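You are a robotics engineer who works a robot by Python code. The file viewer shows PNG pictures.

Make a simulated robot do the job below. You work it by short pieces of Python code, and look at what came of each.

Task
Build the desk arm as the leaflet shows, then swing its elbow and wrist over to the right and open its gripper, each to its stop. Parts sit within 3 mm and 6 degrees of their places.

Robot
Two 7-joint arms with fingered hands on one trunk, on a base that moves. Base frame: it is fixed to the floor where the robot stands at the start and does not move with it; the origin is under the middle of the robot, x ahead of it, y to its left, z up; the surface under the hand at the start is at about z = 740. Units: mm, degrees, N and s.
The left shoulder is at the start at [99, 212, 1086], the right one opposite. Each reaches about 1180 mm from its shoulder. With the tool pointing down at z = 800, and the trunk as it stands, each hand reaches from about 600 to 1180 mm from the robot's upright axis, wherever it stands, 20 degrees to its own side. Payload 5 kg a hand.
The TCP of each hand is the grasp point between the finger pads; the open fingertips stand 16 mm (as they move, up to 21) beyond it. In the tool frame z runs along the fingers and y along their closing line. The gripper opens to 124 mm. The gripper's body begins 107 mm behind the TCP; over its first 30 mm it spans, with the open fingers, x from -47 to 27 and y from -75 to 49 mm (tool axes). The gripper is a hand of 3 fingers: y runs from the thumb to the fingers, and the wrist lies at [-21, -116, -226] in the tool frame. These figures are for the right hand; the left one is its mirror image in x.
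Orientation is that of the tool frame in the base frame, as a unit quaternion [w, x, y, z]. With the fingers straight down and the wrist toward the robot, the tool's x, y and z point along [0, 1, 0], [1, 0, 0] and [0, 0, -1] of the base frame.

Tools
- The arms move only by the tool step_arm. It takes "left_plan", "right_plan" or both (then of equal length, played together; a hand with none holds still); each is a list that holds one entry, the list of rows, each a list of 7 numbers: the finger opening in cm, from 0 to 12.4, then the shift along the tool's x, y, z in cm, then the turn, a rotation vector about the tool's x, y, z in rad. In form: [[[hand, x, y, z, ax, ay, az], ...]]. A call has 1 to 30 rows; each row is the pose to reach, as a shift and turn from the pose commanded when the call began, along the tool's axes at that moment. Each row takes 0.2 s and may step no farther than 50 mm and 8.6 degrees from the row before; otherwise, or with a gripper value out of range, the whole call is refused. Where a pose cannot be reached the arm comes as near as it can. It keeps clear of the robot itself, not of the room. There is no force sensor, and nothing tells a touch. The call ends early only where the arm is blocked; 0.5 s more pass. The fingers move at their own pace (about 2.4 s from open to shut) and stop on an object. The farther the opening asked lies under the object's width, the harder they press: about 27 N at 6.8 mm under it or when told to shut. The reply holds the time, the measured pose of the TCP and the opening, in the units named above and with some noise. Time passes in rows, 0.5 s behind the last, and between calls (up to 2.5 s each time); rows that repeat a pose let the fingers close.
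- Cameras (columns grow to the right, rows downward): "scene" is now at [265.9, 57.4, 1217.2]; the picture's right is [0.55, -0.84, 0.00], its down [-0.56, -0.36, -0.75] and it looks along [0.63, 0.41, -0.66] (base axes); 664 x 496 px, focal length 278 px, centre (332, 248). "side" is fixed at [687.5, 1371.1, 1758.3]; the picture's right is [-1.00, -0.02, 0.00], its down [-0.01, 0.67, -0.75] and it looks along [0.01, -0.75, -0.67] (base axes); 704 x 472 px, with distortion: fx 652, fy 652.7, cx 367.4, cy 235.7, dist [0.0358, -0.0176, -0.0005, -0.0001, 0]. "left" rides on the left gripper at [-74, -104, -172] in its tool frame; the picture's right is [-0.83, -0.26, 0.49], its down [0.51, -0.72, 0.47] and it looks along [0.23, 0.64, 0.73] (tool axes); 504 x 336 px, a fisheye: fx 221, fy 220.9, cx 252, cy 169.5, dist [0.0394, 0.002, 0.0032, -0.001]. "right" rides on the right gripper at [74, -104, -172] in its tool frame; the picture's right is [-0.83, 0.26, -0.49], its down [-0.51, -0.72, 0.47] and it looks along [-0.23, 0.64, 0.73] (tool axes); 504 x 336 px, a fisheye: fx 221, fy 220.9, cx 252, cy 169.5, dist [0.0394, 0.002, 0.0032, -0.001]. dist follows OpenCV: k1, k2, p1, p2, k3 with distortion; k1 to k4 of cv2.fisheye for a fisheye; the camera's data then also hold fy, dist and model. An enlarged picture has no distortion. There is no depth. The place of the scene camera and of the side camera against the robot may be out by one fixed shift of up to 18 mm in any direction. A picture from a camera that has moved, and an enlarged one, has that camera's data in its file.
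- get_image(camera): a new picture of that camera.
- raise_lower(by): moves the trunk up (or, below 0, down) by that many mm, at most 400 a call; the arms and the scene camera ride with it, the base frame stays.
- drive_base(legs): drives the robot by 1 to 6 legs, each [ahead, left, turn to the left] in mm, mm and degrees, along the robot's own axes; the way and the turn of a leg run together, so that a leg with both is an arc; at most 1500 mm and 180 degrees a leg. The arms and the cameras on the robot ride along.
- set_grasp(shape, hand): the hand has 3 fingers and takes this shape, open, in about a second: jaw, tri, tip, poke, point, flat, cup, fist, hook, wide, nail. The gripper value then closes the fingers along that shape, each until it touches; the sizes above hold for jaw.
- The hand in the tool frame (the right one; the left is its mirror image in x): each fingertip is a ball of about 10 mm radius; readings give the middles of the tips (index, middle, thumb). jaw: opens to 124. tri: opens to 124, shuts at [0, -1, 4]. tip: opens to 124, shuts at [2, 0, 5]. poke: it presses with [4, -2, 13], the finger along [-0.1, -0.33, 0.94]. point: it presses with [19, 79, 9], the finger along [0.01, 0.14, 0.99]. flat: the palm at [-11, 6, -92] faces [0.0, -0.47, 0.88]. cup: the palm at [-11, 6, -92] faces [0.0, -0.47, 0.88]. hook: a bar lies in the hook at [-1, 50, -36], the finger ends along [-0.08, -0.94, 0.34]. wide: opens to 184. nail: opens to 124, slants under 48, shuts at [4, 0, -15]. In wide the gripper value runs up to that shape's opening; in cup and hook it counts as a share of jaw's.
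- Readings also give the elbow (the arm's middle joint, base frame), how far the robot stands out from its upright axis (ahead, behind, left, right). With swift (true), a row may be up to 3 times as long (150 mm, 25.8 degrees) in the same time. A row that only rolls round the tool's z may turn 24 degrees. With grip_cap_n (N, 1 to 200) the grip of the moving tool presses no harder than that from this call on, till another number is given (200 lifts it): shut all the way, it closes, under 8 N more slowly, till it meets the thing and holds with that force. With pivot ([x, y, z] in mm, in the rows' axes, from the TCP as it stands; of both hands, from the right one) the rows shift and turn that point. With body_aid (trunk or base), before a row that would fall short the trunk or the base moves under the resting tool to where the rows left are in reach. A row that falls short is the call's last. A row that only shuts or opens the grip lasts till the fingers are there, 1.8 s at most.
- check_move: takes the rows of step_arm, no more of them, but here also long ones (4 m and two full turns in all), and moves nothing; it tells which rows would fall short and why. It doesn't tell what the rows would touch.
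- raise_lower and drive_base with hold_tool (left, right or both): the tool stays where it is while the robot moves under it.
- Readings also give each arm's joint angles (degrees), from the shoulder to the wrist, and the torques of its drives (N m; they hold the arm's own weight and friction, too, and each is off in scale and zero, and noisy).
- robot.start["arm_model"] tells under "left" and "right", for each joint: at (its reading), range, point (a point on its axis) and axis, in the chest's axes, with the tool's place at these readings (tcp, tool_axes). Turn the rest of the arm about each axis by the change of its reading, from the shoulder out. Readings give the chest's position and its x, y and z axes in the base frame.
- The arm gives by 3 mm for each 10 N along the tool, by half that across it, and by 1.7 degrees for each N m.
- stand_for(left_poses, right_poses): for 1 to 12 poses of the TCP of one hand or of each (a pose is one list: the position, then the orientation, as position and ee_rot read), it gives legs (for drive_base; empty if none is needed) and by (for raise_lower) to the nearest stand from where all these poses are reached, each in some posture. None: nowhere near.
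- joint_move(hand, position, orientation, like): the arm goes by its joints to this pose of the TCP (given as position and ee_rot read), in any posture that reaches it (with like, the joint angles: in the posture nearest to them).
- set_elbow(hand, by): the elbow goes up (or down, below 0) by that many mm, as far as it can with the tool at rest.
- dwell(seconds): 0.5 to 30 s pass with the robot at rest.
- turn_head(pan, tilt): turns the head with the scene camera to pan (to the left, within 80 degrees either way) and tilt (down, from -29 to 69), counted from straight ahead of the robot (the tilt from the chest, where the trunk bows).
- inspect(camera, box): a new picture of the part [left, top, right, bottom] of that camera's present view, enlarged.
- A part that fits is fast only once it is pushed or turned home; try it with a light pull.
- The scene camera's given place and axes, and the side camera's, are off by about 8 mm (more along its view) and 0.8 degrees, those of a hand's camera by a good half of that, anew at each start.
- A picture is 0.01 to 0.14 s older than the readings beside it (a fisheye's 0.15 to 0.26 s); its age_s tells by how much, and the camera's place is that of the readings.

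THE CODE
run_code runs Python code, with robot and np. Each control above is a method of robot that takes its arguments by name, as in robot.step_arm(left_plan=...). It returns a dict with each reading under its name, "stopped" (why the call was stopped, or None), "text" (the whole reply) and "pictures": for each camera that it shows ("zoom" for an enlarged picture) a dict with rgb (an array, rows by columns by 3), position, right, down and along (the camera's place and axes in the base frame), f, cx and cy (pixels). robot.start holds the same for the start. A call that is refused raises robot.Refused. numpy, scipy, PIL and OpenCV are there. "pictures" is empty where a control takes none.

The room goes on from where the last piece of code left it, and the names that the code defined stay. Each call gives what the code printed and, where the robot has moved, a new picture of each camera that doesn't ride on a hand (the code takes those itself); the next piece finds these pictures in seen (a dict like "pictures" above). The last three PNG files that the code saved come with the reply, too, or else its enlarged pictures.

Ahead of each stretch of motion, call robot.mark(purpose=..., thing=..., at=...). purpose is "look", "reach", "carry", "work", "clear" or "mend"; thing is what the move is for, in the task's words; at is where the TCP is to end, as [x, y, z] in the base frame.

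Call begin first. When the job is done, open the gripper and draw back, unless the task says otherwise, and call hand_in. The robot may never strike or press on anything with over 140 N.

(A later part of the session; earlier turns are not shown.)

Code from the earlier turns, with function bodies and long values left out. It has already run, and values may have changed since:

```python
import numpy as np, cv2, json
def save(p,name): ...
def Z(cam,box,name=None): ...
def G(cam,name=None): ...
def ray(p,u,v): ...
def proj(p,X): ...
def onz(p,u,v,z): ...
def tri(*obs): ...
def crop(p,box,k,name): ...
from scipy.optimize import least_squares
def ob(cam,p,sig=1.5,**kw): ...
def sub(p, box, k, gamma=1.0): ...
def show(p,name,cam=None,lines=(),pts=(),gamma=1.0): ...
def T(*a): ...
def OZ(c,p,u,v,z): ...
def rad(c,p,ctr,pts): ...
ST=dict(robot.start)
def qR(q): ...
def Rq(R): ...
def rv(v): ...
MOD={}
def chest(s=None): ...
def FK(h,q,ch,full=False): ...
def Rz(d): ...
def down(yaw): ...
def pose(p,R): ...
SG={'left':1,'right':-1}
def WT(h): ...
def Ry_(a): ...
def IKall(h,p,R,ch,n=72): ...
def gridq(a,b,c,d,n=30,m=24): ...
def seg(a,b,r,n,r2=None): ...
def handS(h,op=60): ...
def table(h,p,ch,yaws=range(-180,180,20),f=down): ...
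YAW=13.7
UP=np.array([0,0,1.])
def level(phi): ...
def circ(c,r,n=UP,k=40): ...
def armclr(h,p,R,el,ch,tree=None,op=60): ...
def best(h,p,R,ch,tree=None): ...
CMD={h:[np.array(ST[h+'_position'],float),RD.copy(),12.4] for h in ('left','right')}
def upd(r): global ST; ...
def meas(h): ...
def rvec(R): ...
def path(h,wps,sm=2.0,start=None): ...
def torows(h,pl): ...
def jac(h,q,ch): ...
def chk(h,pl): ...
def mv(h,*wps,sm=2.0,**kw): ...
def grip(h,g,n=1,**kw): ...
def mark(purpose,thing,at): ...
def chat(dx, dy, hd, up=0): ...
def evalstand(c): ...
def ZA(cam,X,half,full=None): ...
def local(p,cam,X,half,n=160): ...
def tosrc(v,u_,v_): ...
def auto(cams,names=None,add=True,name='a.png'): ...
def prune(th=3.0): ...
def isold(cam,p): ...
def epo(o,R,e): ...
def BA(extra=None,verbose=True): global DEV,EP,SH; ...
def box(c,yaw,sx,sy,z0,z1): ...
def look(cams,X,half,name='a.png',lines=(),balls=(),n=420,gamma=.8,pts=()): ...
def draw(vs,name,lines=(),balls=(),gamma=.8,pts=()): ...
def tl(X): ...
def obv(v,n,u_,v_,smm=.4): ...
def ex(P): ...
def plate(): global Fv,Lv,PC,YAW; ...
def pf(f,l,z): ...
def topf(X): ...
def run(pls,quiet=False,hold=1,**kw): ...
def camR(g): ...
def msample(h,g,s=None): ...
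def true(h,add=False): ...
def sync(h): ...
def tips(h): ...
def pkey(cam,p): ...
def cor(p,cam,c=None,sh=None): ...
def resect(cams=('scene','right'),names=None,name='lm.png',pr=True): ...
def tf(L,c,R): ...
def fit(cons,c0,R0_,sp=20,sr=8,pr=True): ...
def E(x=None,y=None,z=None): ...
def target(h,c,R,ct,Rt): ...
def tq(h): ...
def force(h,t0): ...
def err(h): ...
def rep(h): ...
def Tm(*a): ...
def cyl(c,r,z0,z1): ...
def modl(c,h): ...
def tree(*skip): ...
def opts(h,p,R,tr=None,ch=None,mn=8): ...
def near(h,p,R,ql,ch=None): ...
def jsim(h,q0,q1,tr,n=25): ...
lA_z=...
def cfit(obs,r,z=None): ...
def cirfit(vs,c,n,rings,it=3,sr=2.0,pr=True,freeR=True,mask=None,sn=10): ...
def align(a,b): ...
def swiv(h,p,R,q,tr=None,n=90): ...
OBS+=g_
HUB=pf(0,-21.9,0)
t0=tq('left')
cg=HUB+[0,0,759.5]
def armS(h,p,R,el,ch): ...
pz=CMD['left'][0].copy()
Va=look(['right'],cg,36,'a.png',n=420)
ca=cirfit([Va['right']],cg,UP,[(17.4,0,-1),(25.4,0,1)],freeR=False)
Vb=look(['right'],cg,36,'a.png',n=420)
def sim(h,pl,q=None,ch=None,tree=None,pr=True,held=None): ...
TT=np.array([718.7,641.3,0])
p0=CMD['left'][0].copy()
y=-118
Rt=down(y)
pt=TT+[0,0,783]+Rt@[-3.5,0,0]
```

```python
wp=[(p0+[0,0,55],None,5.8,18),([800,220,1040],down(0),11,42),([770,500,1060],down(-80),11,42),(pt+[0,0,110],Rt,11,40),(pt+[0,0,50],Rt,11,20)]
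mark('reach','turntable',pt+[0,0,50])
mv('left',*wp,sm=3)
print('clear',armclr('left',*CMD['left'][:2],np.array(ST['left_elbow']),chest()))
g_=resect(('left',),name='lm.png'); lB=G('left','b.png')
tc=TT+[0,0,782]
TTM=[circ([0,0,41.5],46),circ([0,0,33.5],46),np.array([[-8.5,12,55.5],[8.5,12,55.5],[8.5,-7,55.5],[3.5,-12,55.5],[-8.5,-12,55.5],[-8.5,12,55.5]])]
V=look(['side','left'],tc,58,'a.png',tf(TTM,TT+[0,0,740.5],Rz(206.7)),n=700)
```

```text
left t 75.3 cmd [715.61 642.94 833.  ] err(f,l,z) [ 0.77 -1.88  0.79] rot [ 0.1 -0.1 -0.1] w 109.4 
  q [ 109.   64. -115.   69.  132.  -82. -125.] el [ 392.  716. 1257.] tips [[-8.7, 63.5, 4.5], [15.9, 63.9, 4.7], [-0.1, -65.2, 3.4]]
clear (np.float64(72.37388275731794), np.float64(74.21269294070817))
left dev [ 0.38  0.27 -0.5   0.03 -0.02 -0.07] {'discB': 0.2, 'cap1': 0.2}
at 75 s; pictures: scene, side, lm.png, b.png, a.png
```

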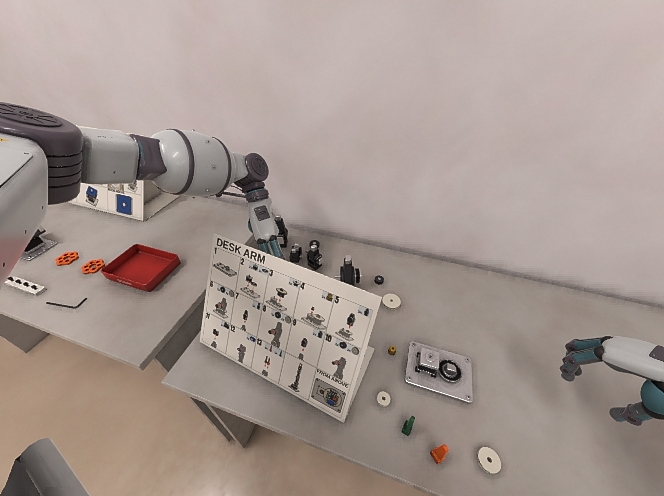

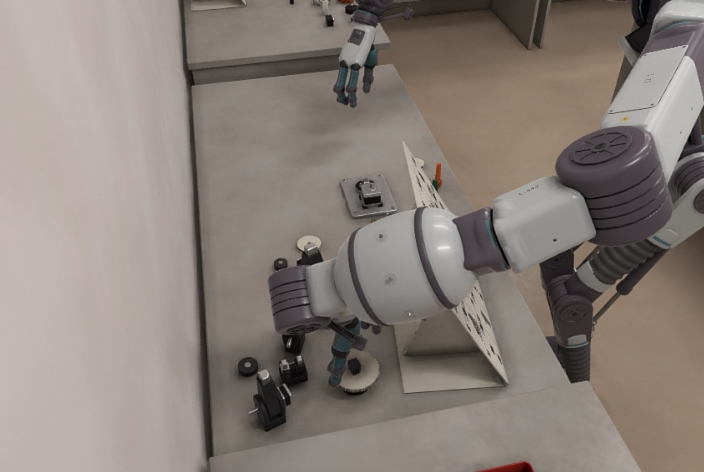

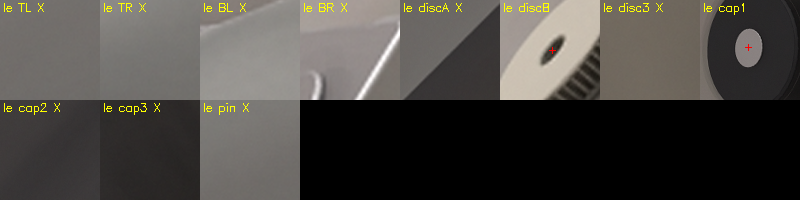

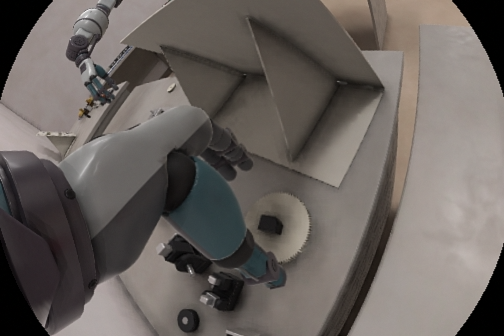

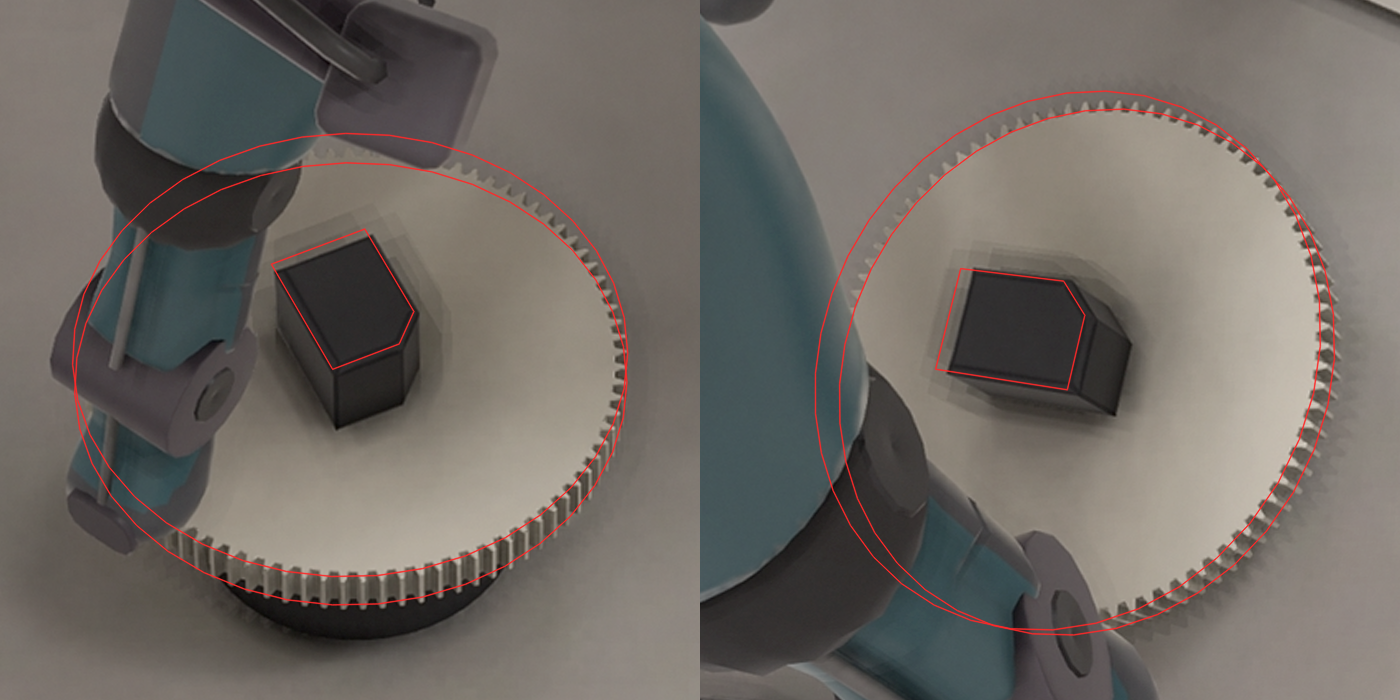

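```python
vs,vl=V['side'],V['left']
K={k:tri((vs,*a),(vl,*b)) for k,a,b in [('A',(276,272),(248,373)),('B',(371,236),(275,269)),('C',(418,315),(366,281)),('D',(404,347),(390,316)),('E',(334,374),(372,391)),('Eb',(337,429),(416,415)),('Db',(404,404),(432,344))]}
for k,v in K.items(): print(k,v)
K={k:v[0] for k,v in K.items()}
cen=(K['B']+K['E'])/2; d=K['E']-K['A']; print(cen,np.degrees(np.arctan2(d[1],d[0]))+90,np.linalg.norm(d),np.linalg.norm(K['B']-K['A']),np.degrees(np.arctan2(*(K['B']-K['A'])[[1,0]])))
zg=K['Eb'][2]
print([np.linalg.norm((onz(v,a,b,zg)-cen)[:2]).round(1) for v,a,b in [(vs,624,360),(vs,360,572),(vs,460,166),(vl,410,101),(vl,160,275),(vl,460,612)]])
for z in (770,771,772,773): print(z,np.linalg.norm((onz(vs,360,608,z)-cen)[:2]).round(1))
print(np.linalg.norm((onz(vs,360,638,740)-cen)[:2]))
```

```text
A (array([730.57, 638.69, 799.34]), [0.1, 0.1])
B (array([715.02, 632.79, 801.83]), [0.2, 0.2])
C (array([707.55, 642.71, 793.72]), [0.2, 0.2])
D (array([709.56, 651.88, 797.1 ]), [0.2, 0.2])
E (array([720.67, 656.17, 795.16]), [0.0, 0.0])
Eb (array([720.16, 659.35, 784.35]), [0.1, 0.1])
Db (array([709.48, 654.14, 784.54]), [0.1, 0.1])
[717.84 644.48 798.49] 209.52410953433082 20.51956813057319 16.81813394789933 -159.2492545831121
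[np.float64(44.5), np.float64(43.5), np.float64(43.9), np.float64(44.0), np.float64(43.3), np.float64(46.1)]
770 40.6
771 41.3
772 42.0
773 42.7
25.71486724529141
at 75 s; pictures: none, as the robot has not moved
```

```python
va=local(lA_z['tt'],'left',TT+[0,0,782],58,700)
draw([va],'a.png')
```

```text
at 75 s; pictures: a.png
```

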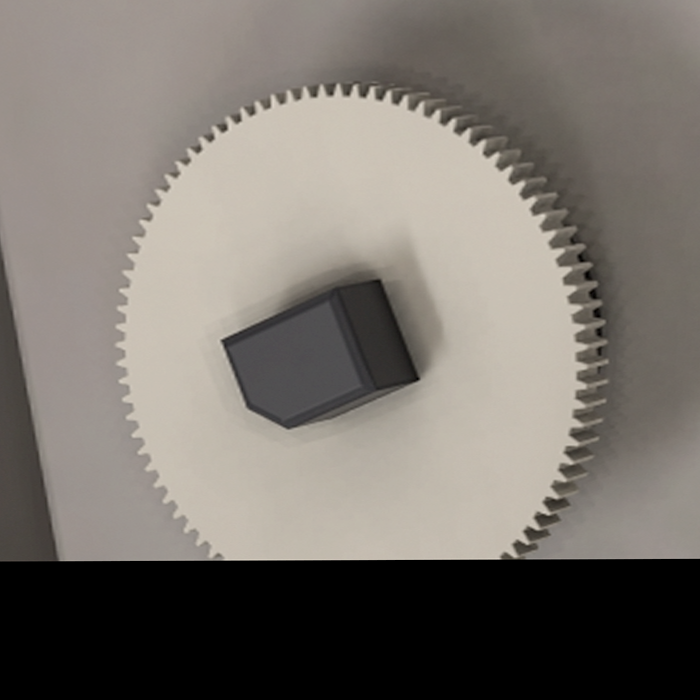

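```python
K={k:tri((vs,*a),(vl,*b),(va,*c_)) for k,a,b,c_ in [('A',(276,272),(248,373),(339,288)),('B',(371,236),(275,269),(376,391)),('C',(418,315),(366,281),(289,429)),('D',(404,347),(390,316),(248,407)),('E',(334,374),(372,391),(222,341))]}
for k,v in K.items(): print(k,v)
K={k:v[0] for k,v in K.items()}
cen=(K['B']+K['E'])/2; d=K['E']-K['A']; print(cen,np.degrees(np.arctan2(d[1],d[0]))+90,np.linalg.norm(d),np.linalg.norm(K['B']-K['A']),np.degrees(np.arctan2(*(K['B']-K['A'])[[1,0]]))+360)
for zg in (778,779,780,781,782):
    X=np.array([onz(v,a,b,zg) for v,a,b in [(vs,624,360),(vs,360,572),(vs,460,166),(vl,410,101),(vl,160,275),(va,117,350),(va,340,85),(va,590,350),(va,200,540),(va,180,165)]])
    s=least_squares(lambda c:np.linalg.norm(X[:,:2]-c[:2],axis=1)-c[2],[719,641,45]); print(zg,s.x,np.std(s.fun).round(2),onz(va,381,280,zg)[:2]-K['A'][:2],onz(vs,337,429,zg)[:2]-K['E'][:2])
```

```text
A (array([730.86, 636.15, 795.7 ]), [0.3, 0.3, 0.1])
B (array([715.11, 628.59, 796.  ]), [0.4, 0.4, 0.3])
C (array([707.3 , 644.34, 796.2 ]), [0.2, 0.4, 0.4])
D (array([709.66, 651.77, 796.9 ]), [0.3, 0.1, 0.2])
E (array([720.47, 657.18, 796.78]), [0.2, 0.1, 0.2])
[717.79 642.88 796.39] 206.29445124989 23.481292382241474 17.470888429563697 205.6615672035182
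778 [717.43 642.22  45.06] 1.71 [-0.55  1.92] [ 0.03 -2.53]
779 [717.55 642.29  44.83] 1.27 [-0.41  1.38] [-0.01 -1.79]
780 [717.67 642.37  44.61] 0.85 [-0.27  0.83] [-0.04 -1.05]
781 [717.79 642.45  44.39] 0.56 [-0.13  0.29] [-0.08 -0.32]
782 [717.91 642.53  44.18] 0.59 [ 0.   -0.26] [-0.12  0.42]
at 75 s; pictures: none, as the robot has not moved
```

```python
TT=np.array([717.8,642.6,0]); TTY=206.0
pt=TT+[0,0,781.2]+Rt@[-3.0,0,0]-Rz(YAW)@[.5,-.8,0]
mark('reach','turntable',pt)
mv('left',(pt+[0,0,25],Rt,10.6,14),(pt,Rt,10.6,9),sm=1.5,hold=0)
print('clear',armclr('left',*CMD['left'][:2],np.array(ST['left_elbow']),chest()))
grip('left',0,n=3,hold=0,grip_cap_n=200)
TTM=[circ([0,0,41],44.3),circ([0,0,31.5],44.3),np.array([[-9,12,56],[9,12,56],[9,-6.5,56],[3.5,-12,56],[-9,-12,56],[-9,12,56]])]
V=look(['side','left'],TT+[0,0,780],70,'a.png',tf(TTM,TT+[0,0,740.4],Rz(TTY)),tips('left'),n=600)
```

```text
left t 77.1 cmd [714.47 644.67 781.2 ] err(f,l,z) [-0.48  0.08 -0.67] rot [ 0.1 -0.2 -0. ] w 103.7 
  q [ 103.   62. -115.   65.  134.  -79. -130.] el [ 407.  703. 1232.] tips [[-8.5, 63.9, 5.3], [16.2, 63.2, 4.7], [-0.2, -63.7, 3.1]]
clear (np.float64(53.882155821221374), np.float64(41.07344176203536))
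left t 78.8 cmd [714.47 644.67 781.2 ] err(f,l,z) [-0.22  0.24 -0.5 ] rot [ 0.1 -0.2 -0. ] w 78.4 
  q [ 103.   62. -115.   65.  134.  -79. -130.] el [ 407.  703. 1232.] tips [[-9.0, 49.9, 4.8], [16.6, 49.3, 4.5], [0.1, -49.2, 3.3]]
at 79 s; pictures: scene, side, a.png
```

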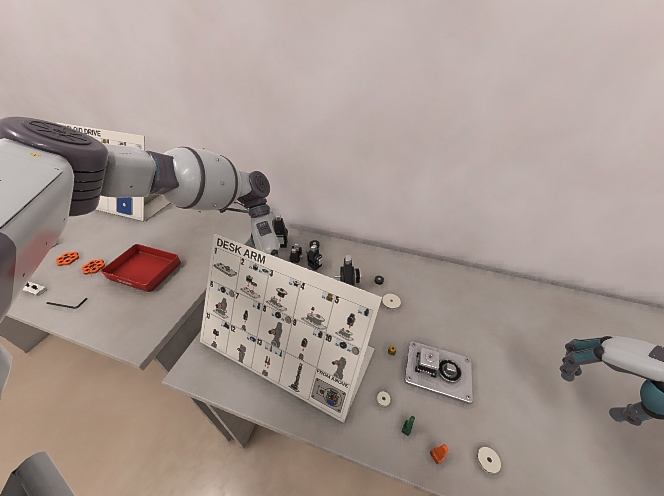

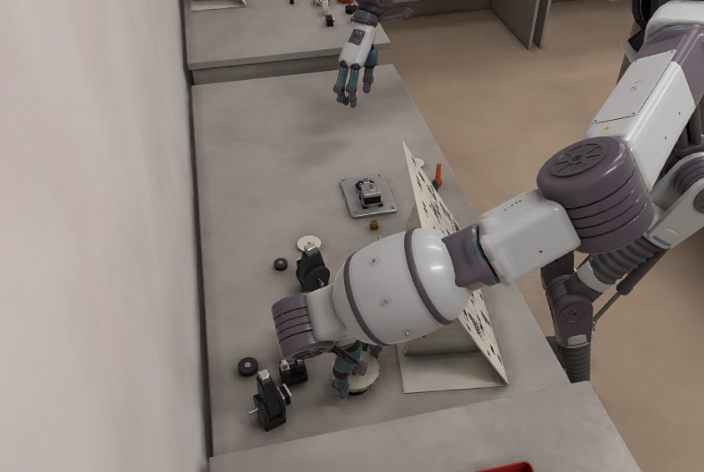

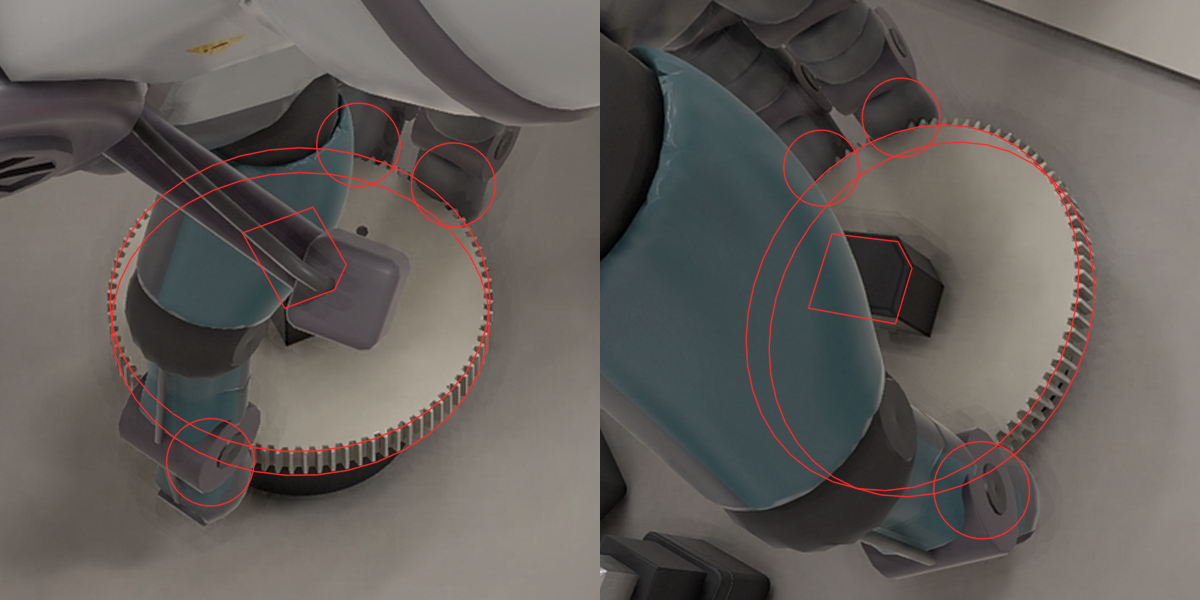

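```python
c0=TT+[0,0,740.4]; R0o=Rz(TTY)
ph,Rh=target('left',c0,R0o,HUB+[0,0,781],Rz(YAW)); p0=CMD['left'][0].copy()
wp=[(p0+[0,0,100],None,0,20),([770,510,1050],down(-85),0,38),([800,230,1030],down(-5),0,38),(ph+[10,0,60],Rh,0,36),(ph,Rh,0,14)]
pl=path('left',wp,sm=3); o=sim('left',pl,tree=tree('motor','tt'),held=90)
mark('carry','turntable',ph); run({'left':pl})
g_=resect(('scene','left','right'),pr=True); OBS+=g_
V=look(['scene','side','left','right'],HUB+[0,0,808],66,'a.png',tf(TTM+[circ([0,0,0],26)],HUB+[0,0,781],Rz(YAW)),n=480)
```

```text
left 37 rows; end q [ 110.   14. -118.  107.   59.  -95.  150.] elbow [ 629.  383. 1253.] maxerr 0.3 margin 17 hand 47 arm 44 dq 19
left t 87.3 cmd [710.45  65.3  821.8 ] err(f,l,z) [1.16 0.21 0.72] rot [-0.   0.   0.2] w 79.2 
  q [ 109.   15. -116.  107.   58.  -97.  149.] el [ 628.  390. 1233.] tips [[-8.3, 48.7, 5.2], [16.6, 49.3, 4.5], [0.1, -49.2, 3.3]]
scene dev [-0.08  0.06 -0.55  0.01 -0.02  0.04] {'TL': 0.2, 'BL': 0.4, 'BR': 0.3, 'discA': 0.3, 'discB': 0.2, 'disc3': 0.1, 'cap1': 0.4, 'cap2': 0.3, 'pin': 0.1}
left dev [-0.7   2.35  0.46 -0.02  0.03  0.01] {'TR': 0.6, 'BR': 0.5, 'disc3': 0.7, 'cap1': 0.1, 'cap2': 0.3}
right dev [-0.47 -0.09  0.27 -0.11 -0.06  0.02] {'TR': 0.0, 'BL': 0.1, 'BR': 0.3, 'discB': 0.8, 'disc3': 0.2, 'cap2': 0.5, 'cap3': 0.3, 'pin': 0.6}
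at 87 s; pictures: scene, side, lm.png, a.png
```

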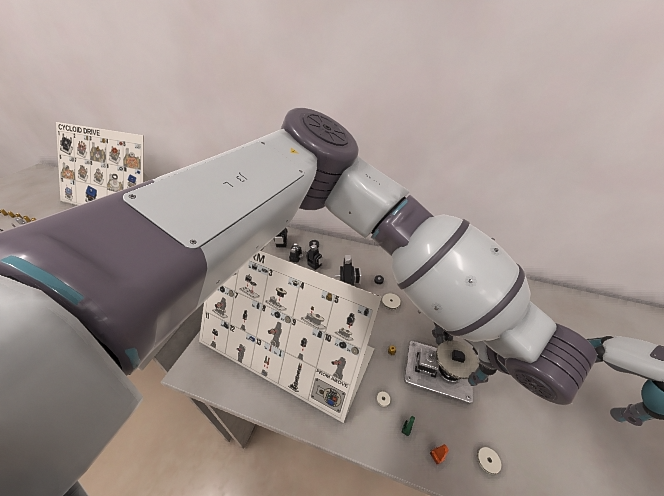

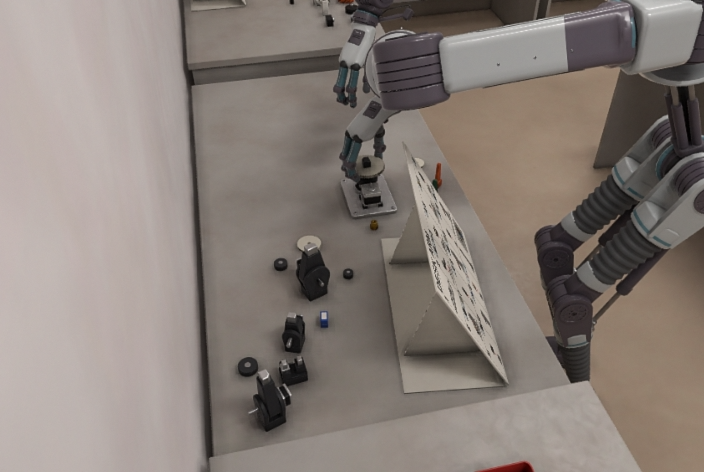

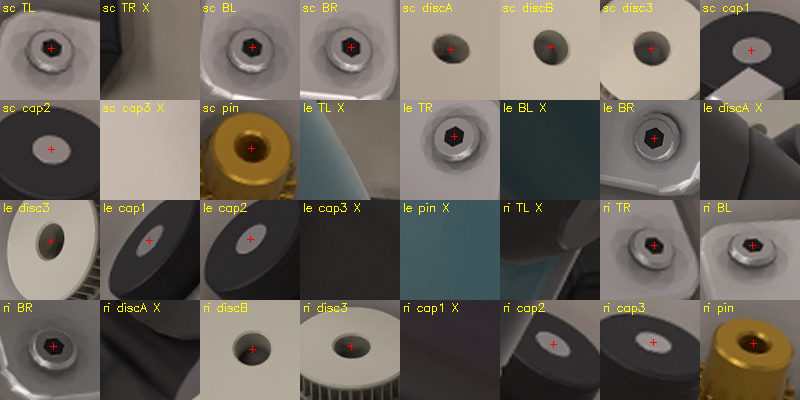

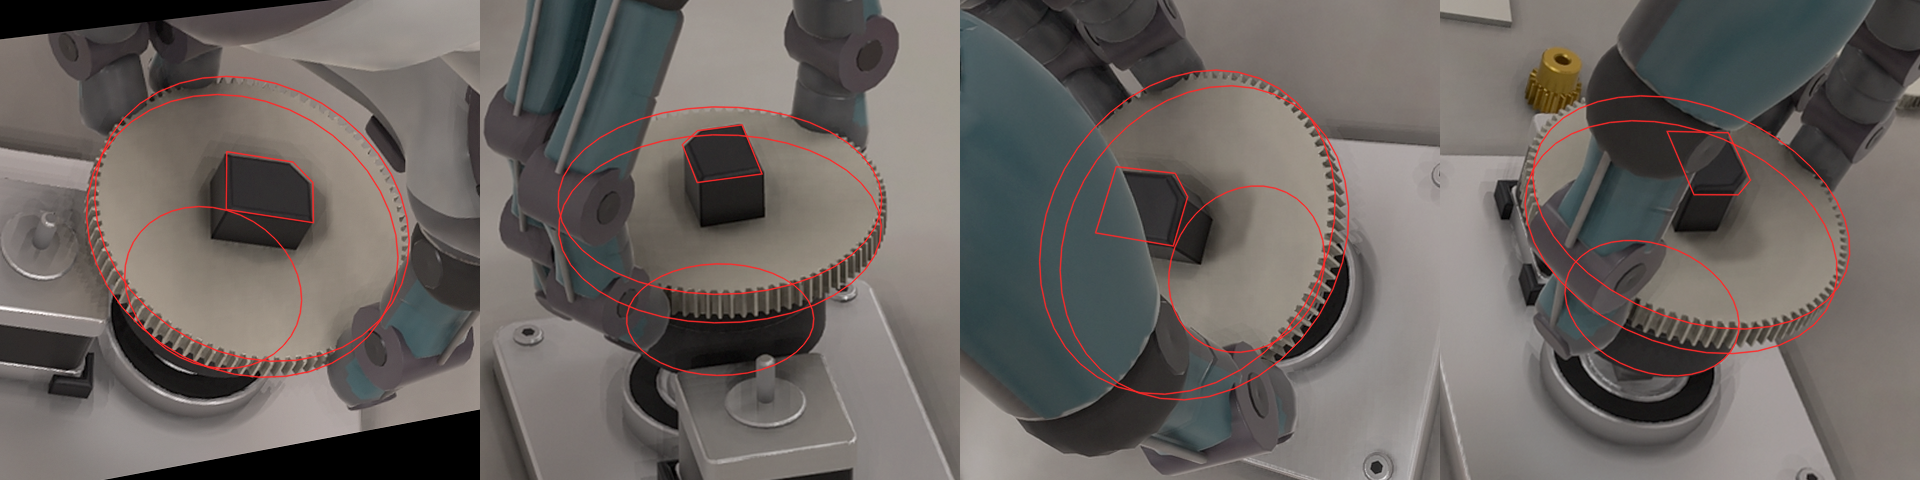

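```python
V=look(['scene','side','left','right'],HUB+[0,0,822],52,'b.png',n=600)
c,n,L=cirfit(list(V.values()),HUB+[0,0,822],UP,[(42.6,0,-1)],sr=1.8)
draw([V['scene'],V['side']],'b.png',L); draw([V['left'],V['right']],'c.png',L)
W=look(['scene','side','left','right'],HUB+[0,0,831],20,'a.png',n=450,gamma=.55)
```

```text
circle [706.76  68.37 822.35] plate [ -0.77 -21.35 822.35] normal(f,l,z) [0.006, -0.007, 1.0] r [42.8] inliers 61 / 86 sd [0.08 0.07 0.09 0.15 0.2 ]
at 87 s; pictures: b.png, c.png, a.png
```

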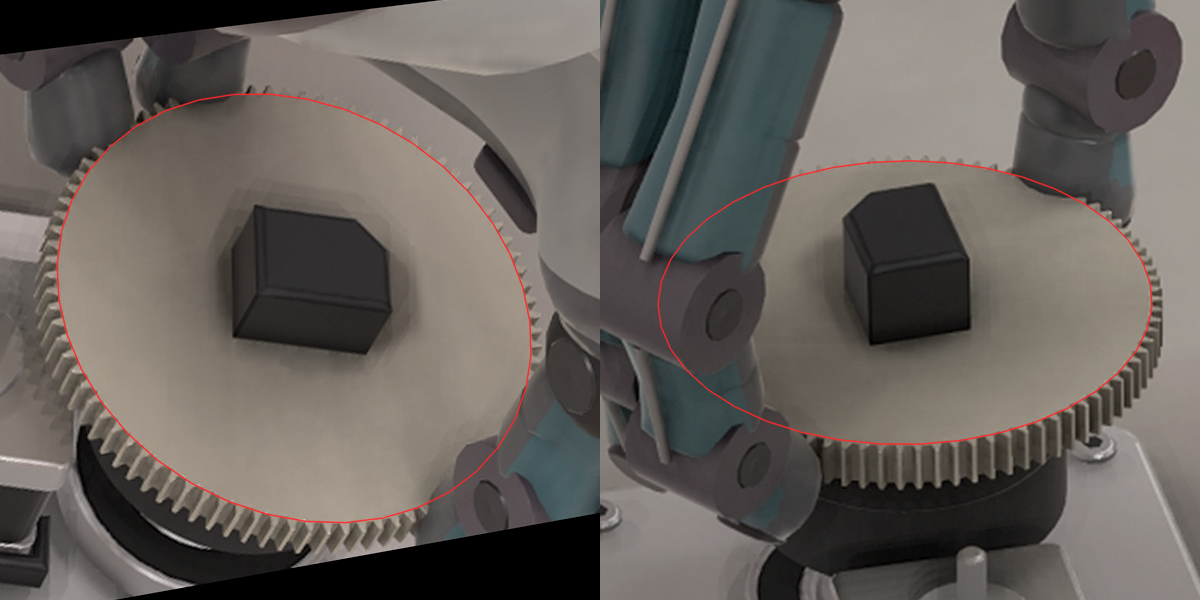

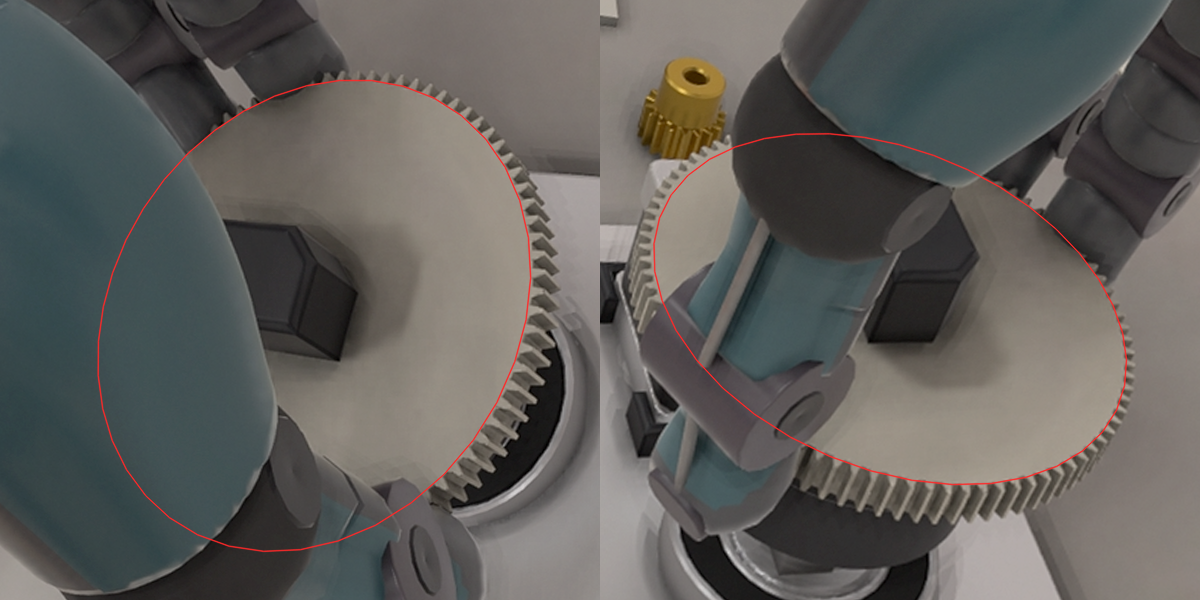

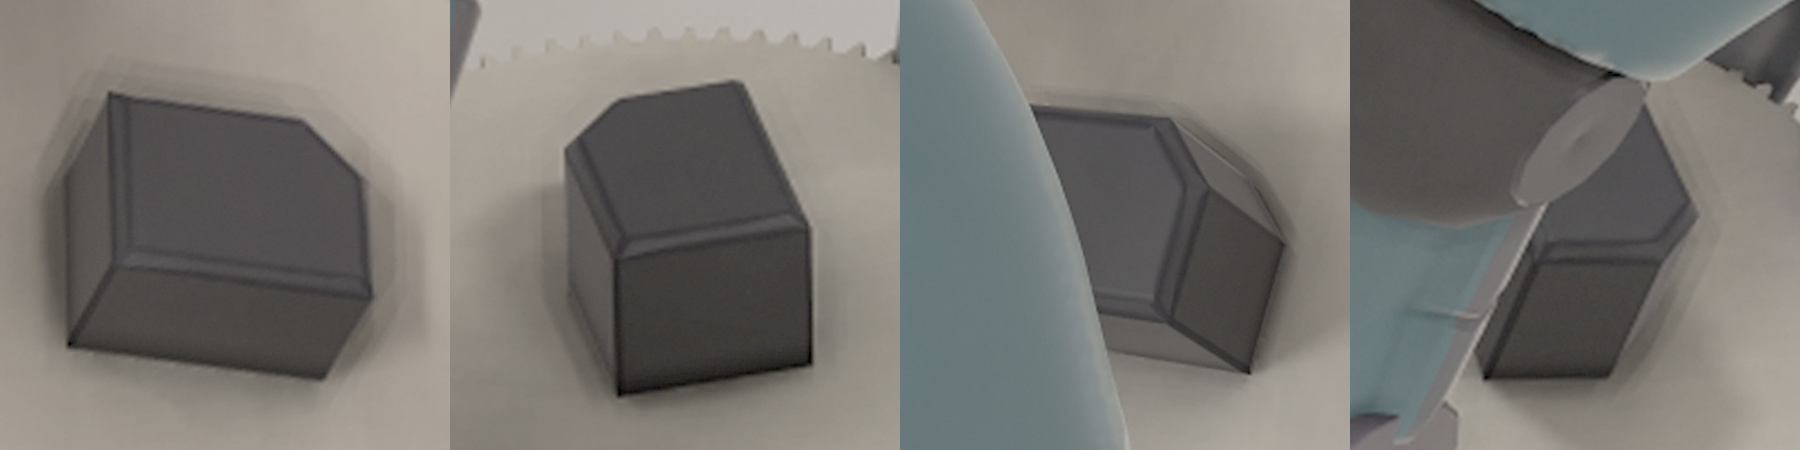

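```python
zg=c[2]
q={k:topf(onz(W[v],a,b,zg)) for k,v,a,b in [('A1','scene',67,346),('E1','scene',324,380),('B2','side',167,397),('A2','side',363,365),('E3','left',351,374),('D3','left',386,244),('E4','right',134,379),('D4','right',259,377)]}
print({k:v[:2].round(1).tolist() for k,v in q.items()})
ang=lambda d:np.degrees(np.arctan2(d[1],d[0]))
a_=[ang(q['A1']-q['E1'])-90,ang(q['B2']-q['A2']),ang(q['D3']-q['E3']),ang(q['D4']-q['E4'])]; print(a_)
dy=np.average(a_,weights=[3,1.5,1,1])
Ro=align(UP,n)@Rz(YAW+dy); cb_=c-n*41
p1,R1=target('left',cb_,Ro,HUB+[0,0,779],Rz(YAW)); t0=tq('left')
mark('carry','turntable',p1-[0,0,19])
mv('left',(p1,R1,0,2),(p1-[0,0,19.5],R1,0,3.5),sm=1.5); print(force('left',t0))
print('clear',armclr('left',*CMD['left'][:2],np.array(ST['left_elbow']),chest()))
V=look(['scene','side','right'],HUB+[0,0,795],60,'a.png',n=500)
c,n,L=cirfit(list(V.values()),HUB+[0,0,801],UP,[(42.8,0,-1)],sr=2.5); draw(list(V.values()),'a.png',L)
```

```text
{'A1': [-9.6, -9.8], 'E1': [-9.2, -33.6], 'B2': [8.2, -9.2], 'A2': [-9.8, -10.1], 'E3': [-9.4, -33.5], 'D3': [2.7, -33.2], 'E4': [-9.4, -32.5], 'D4': [2.8, -32.3]}
[np.float64(0.8510504019866261), np.float64(2.6559891857737346), np.float64(1.579428618350709), np.float64(0.9998661192708898)]
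left t 89.4 cmd [711.26  64.86 799.99] err(f,l,z) [ 0.97 -0.7   1.31] rot [0.1 0.1 0.3] w 78.8 
  q [ 107.   15. -117.  106.   55.  -96.  149.] el [ 623.  393. 1221.] tips [[-8.8, 49.1, 5.5], [16.6, 49.3, 4.5], [0.1, -49.2, 3.3]]
[-0.47 -0.85 -6.98]
clear (np.float64(157.78589338143587), np.float64(50.975742380287514))
circle [707.3   68.23 801.8 ] plate [ -0.28 -21.62 801.8 ] normal(f,l,z) [0.009, -0.003, 1.0] r [42.53] inliers 43 / 68 sd [0.1  0.11 0.14 0.27 0.25]
at 89 s; pictures: scene, side, a.png
```

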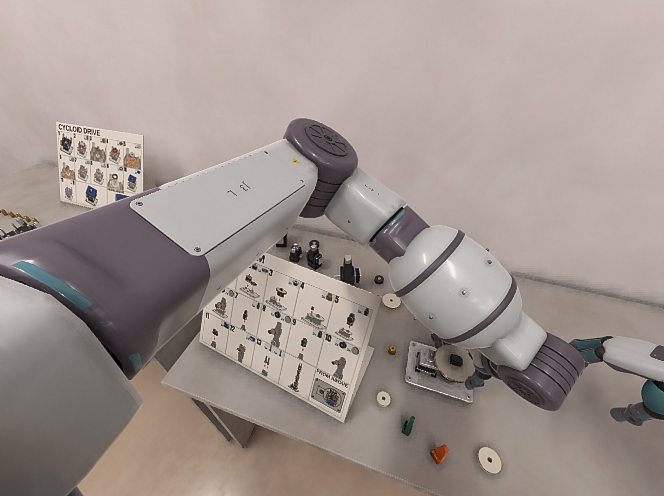

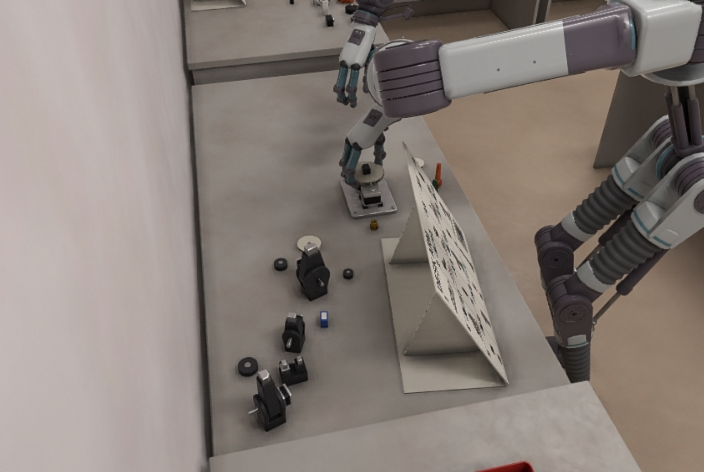

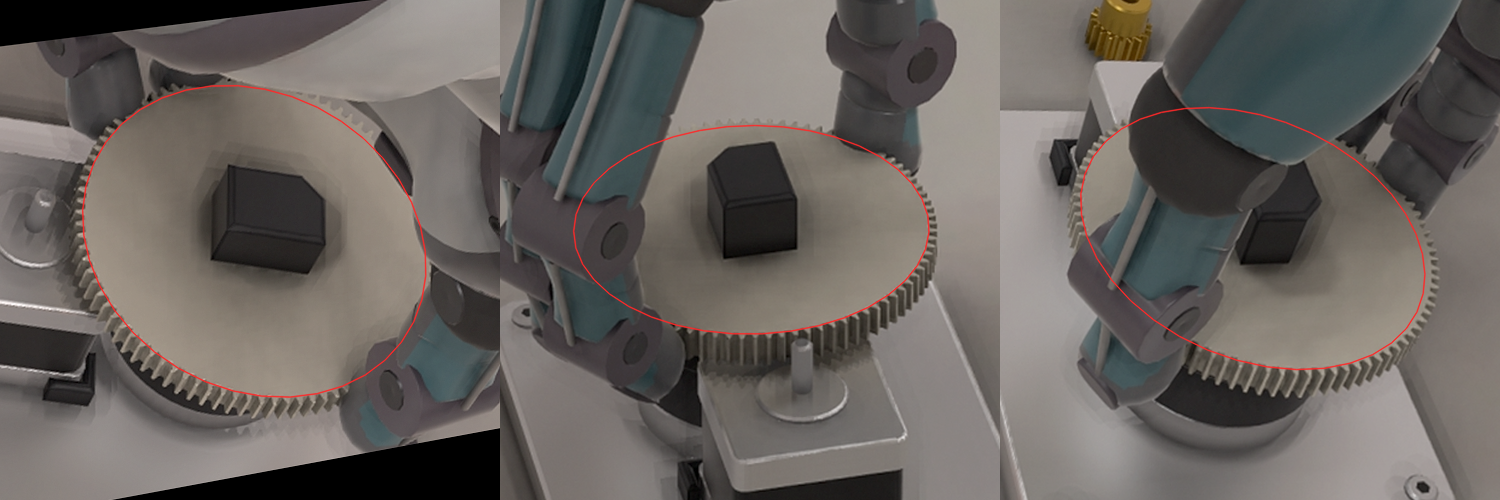

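```python
def presspull(h,d,down_,up_,cams,X,half,t0,n=420,g=0):
    pz=CMD[h][0].copy(); d=np.array(d,float)
    mv(h,(pz+d*down_,None,g,2.5),sm=1,quiet=True); print('press err',err(h),'F',force(h,t0),'w',ST[h+'_gripper_width'])
    Va=look(cams,X,half,'a.png',n=n)
    mv(h,(pz-d*up_,None,g,4),sm=1,quiet=True); print('pull err',err(h),'F',force(h,t0),'w',ST[h+'_gripper_width'])
    Vb=look(cams,X,half,'a.png',n=n)
    return Va,Vb,pz
mark('work','turntable',CMD['left'][0]-[0,0,7])
Va,Vb,pz=presspull('left',-UP,7,3.5,['scene','side'],HUB+[0,0,795],55,t0)
ca=cirfit(list(Va.values()),HUB+[0,0,801],UP,[(42.7,0,-1)],sr=2.5,freeR=False); cb2=cirfit(list(Vb.values()),HUB+[0,0,802],UP,[(42.7,0,-1)],sr=2.5,freeR=False)
draw([Va['scene'],Vb['scene'],Va['side'],Vb['side']],'a.png',ca[2])
```

```text
press err [0.22 0.15 8.01] F [ -1.08   0.78 -15.88] w 78.6
pull err [ 1.88 -0.66 -1.57] F [-0.48 -0.37  2.93] w 78.8
circle [707.62  67.93 802.17] plate [ -0.04 -21.98 802.17] normal(f,l,z) [-0.007, 0.012, 1.0] r [42.71] inliers 36 / 56 sd [0.14 0.09 0.19 0.29 0.22]
circle [707.42  68.16 801.37] plate [ -0.18 -21.71 801.37] normal(f,l,z) [0.012, -0.005, 1.0] r [42.7] inliers 37 / 59 sd [0.09 0.1  0.14 0.18 0.23]
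at 92 s; pictures: scene, side, a.png
```

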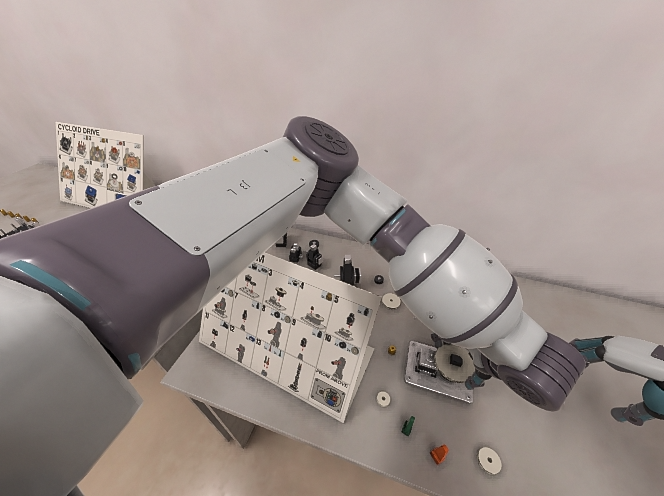

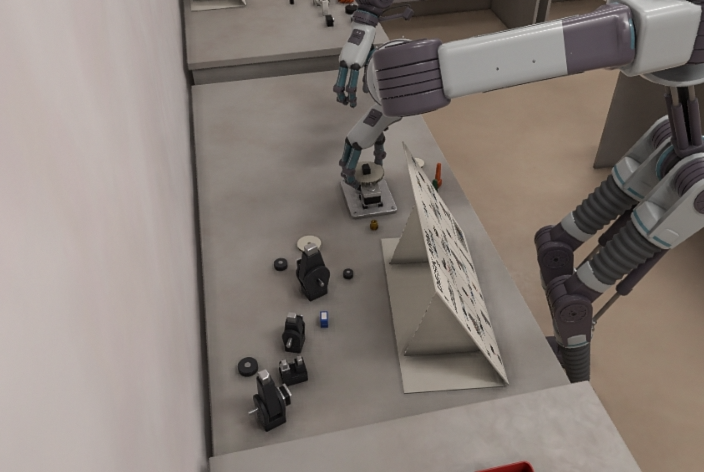

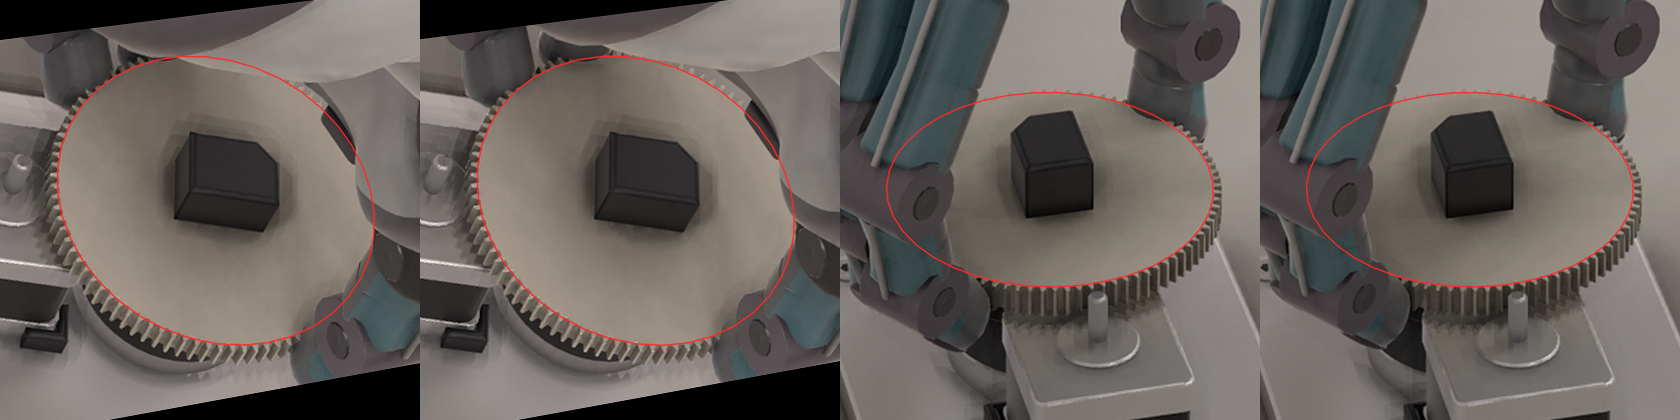

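```python
mv('left',(pz+[0,0,7],None,0,3),sm=1,quiet=True); print('pull err',err('left'),'F',force('left',t0))
Vc=look(['scene','side'],HUB+[0,0,795],55,'a.png',n=420)
draw([Va['scene'],Vc['scene'],Va['side'],Vc['side']],'a.png',ca[2])
```

```text
pull err [-0.37 -0.56  0.09] F [-2.03 -1.13 -0.74]
at 93 s; pictures: scene, side, a.png
```

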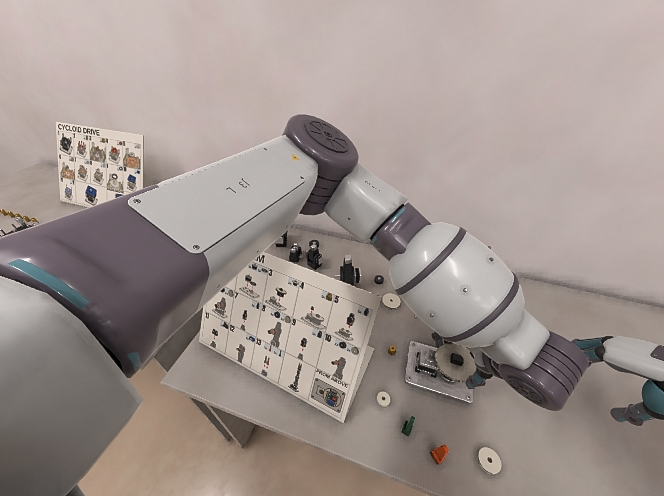

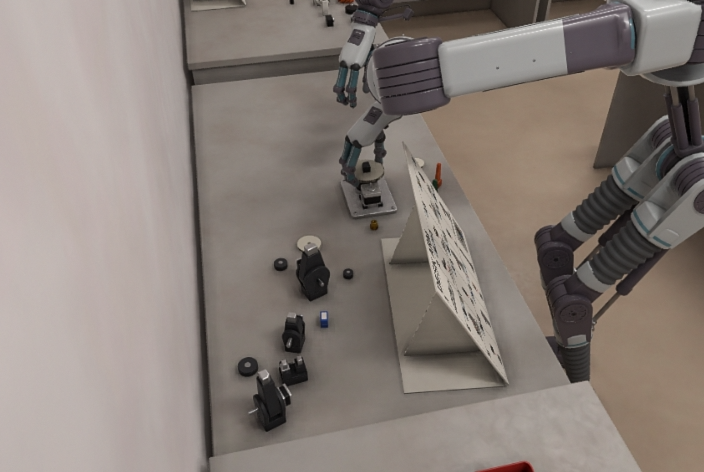

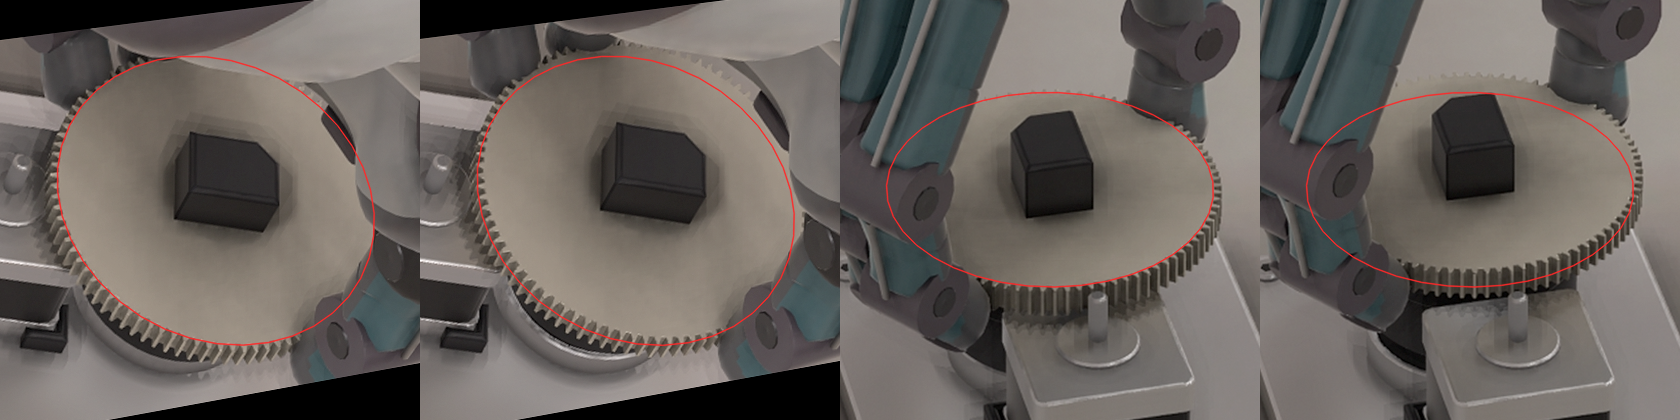

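```python
def shift(va,vb,half=None):
    """image shift (mm at the aim point) of the middle patch between two local views"""
    n=va['rgb'].shape[0]; a=cv2.cvtColor(va['rgb'],cv2.COLOR_RGB2GRAY).astype(np.float32); b=cv2.cvtColor(vb['rgb'],cv2.COLOR_RGB2GRAY).astype(np.float32)
    k=int(n*.22); t=a[n//2-k:n//2+k,n//2-k:n//2+k]; m=cv2.matchTemplate(b,t,cv2.TM_CCOEFF_NORMED); iy,ix=np.unravel_index(m.argmax(),m.shape)
    return np.array([ix-(n//2-k),iy-(n//2-k)])*2*half/n,round(float(m.max()),2)
def view(cam,X,half,n=400): return local(ZA(cam,X,half*1.15),cam,X,half,n)
Xt=HUB+[0,0,810]
mark('mend','turntable',pz-[0,0,12])
mv('left',(pz+[0,0,21],None,0,6),(pz+[0,0,21],None,0,6),(pz-[0,0,12],None,0,4),sm=1,hold=2,quiet=True); print('press',err('left'),force('left',t0),ST['left_gripper_width'])
v0=view('side',Xt,30); ims=[v0]
for dz in (1.0,2.5,4.0,5.5,7.5):
    mv('left',(pz+[0,0,dz],None,0,4),sm=1,quiet=True); v=view('side',Xt,30); s=shift(v0,v,30); ims.append(v)
    print(dz,'err',err('left'),'F',force('left',t0),s)
    if s[0][1]<-0.7: break
draw([ims[0],ims[-1]],'a.png')
```

```text
press [ 0.65  0.66 12.4 ] [  0.45  -2.7  -26.86] 77.4
1.0 err [0.5  0.44 0.72] F [-0.94  0.41 -0.9 ] (array([0., 0.]), 1.0)
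2.5 err [ 0.4   0.47 -0.58] F [-1.55 -1.02  1.02] (array([0., 0.]), 1.0)
4.0 err [ 0.34  0.72 -1.84] F [-2.18  0.61  4.89] (array([0., 0.]), 1.0)
5.5 err [ 0.31 -0.18 -2.89] F [-3.21  1.58  8.26] (array([0., 0.]), 1.0)
7.5 err [-0.38  0.87 -0.39] F [-0.09  0.67 -0.01] (array([ 0.6 , -3.75]), 0.99)
at 101 s; pictures: scene, side, a.png
```

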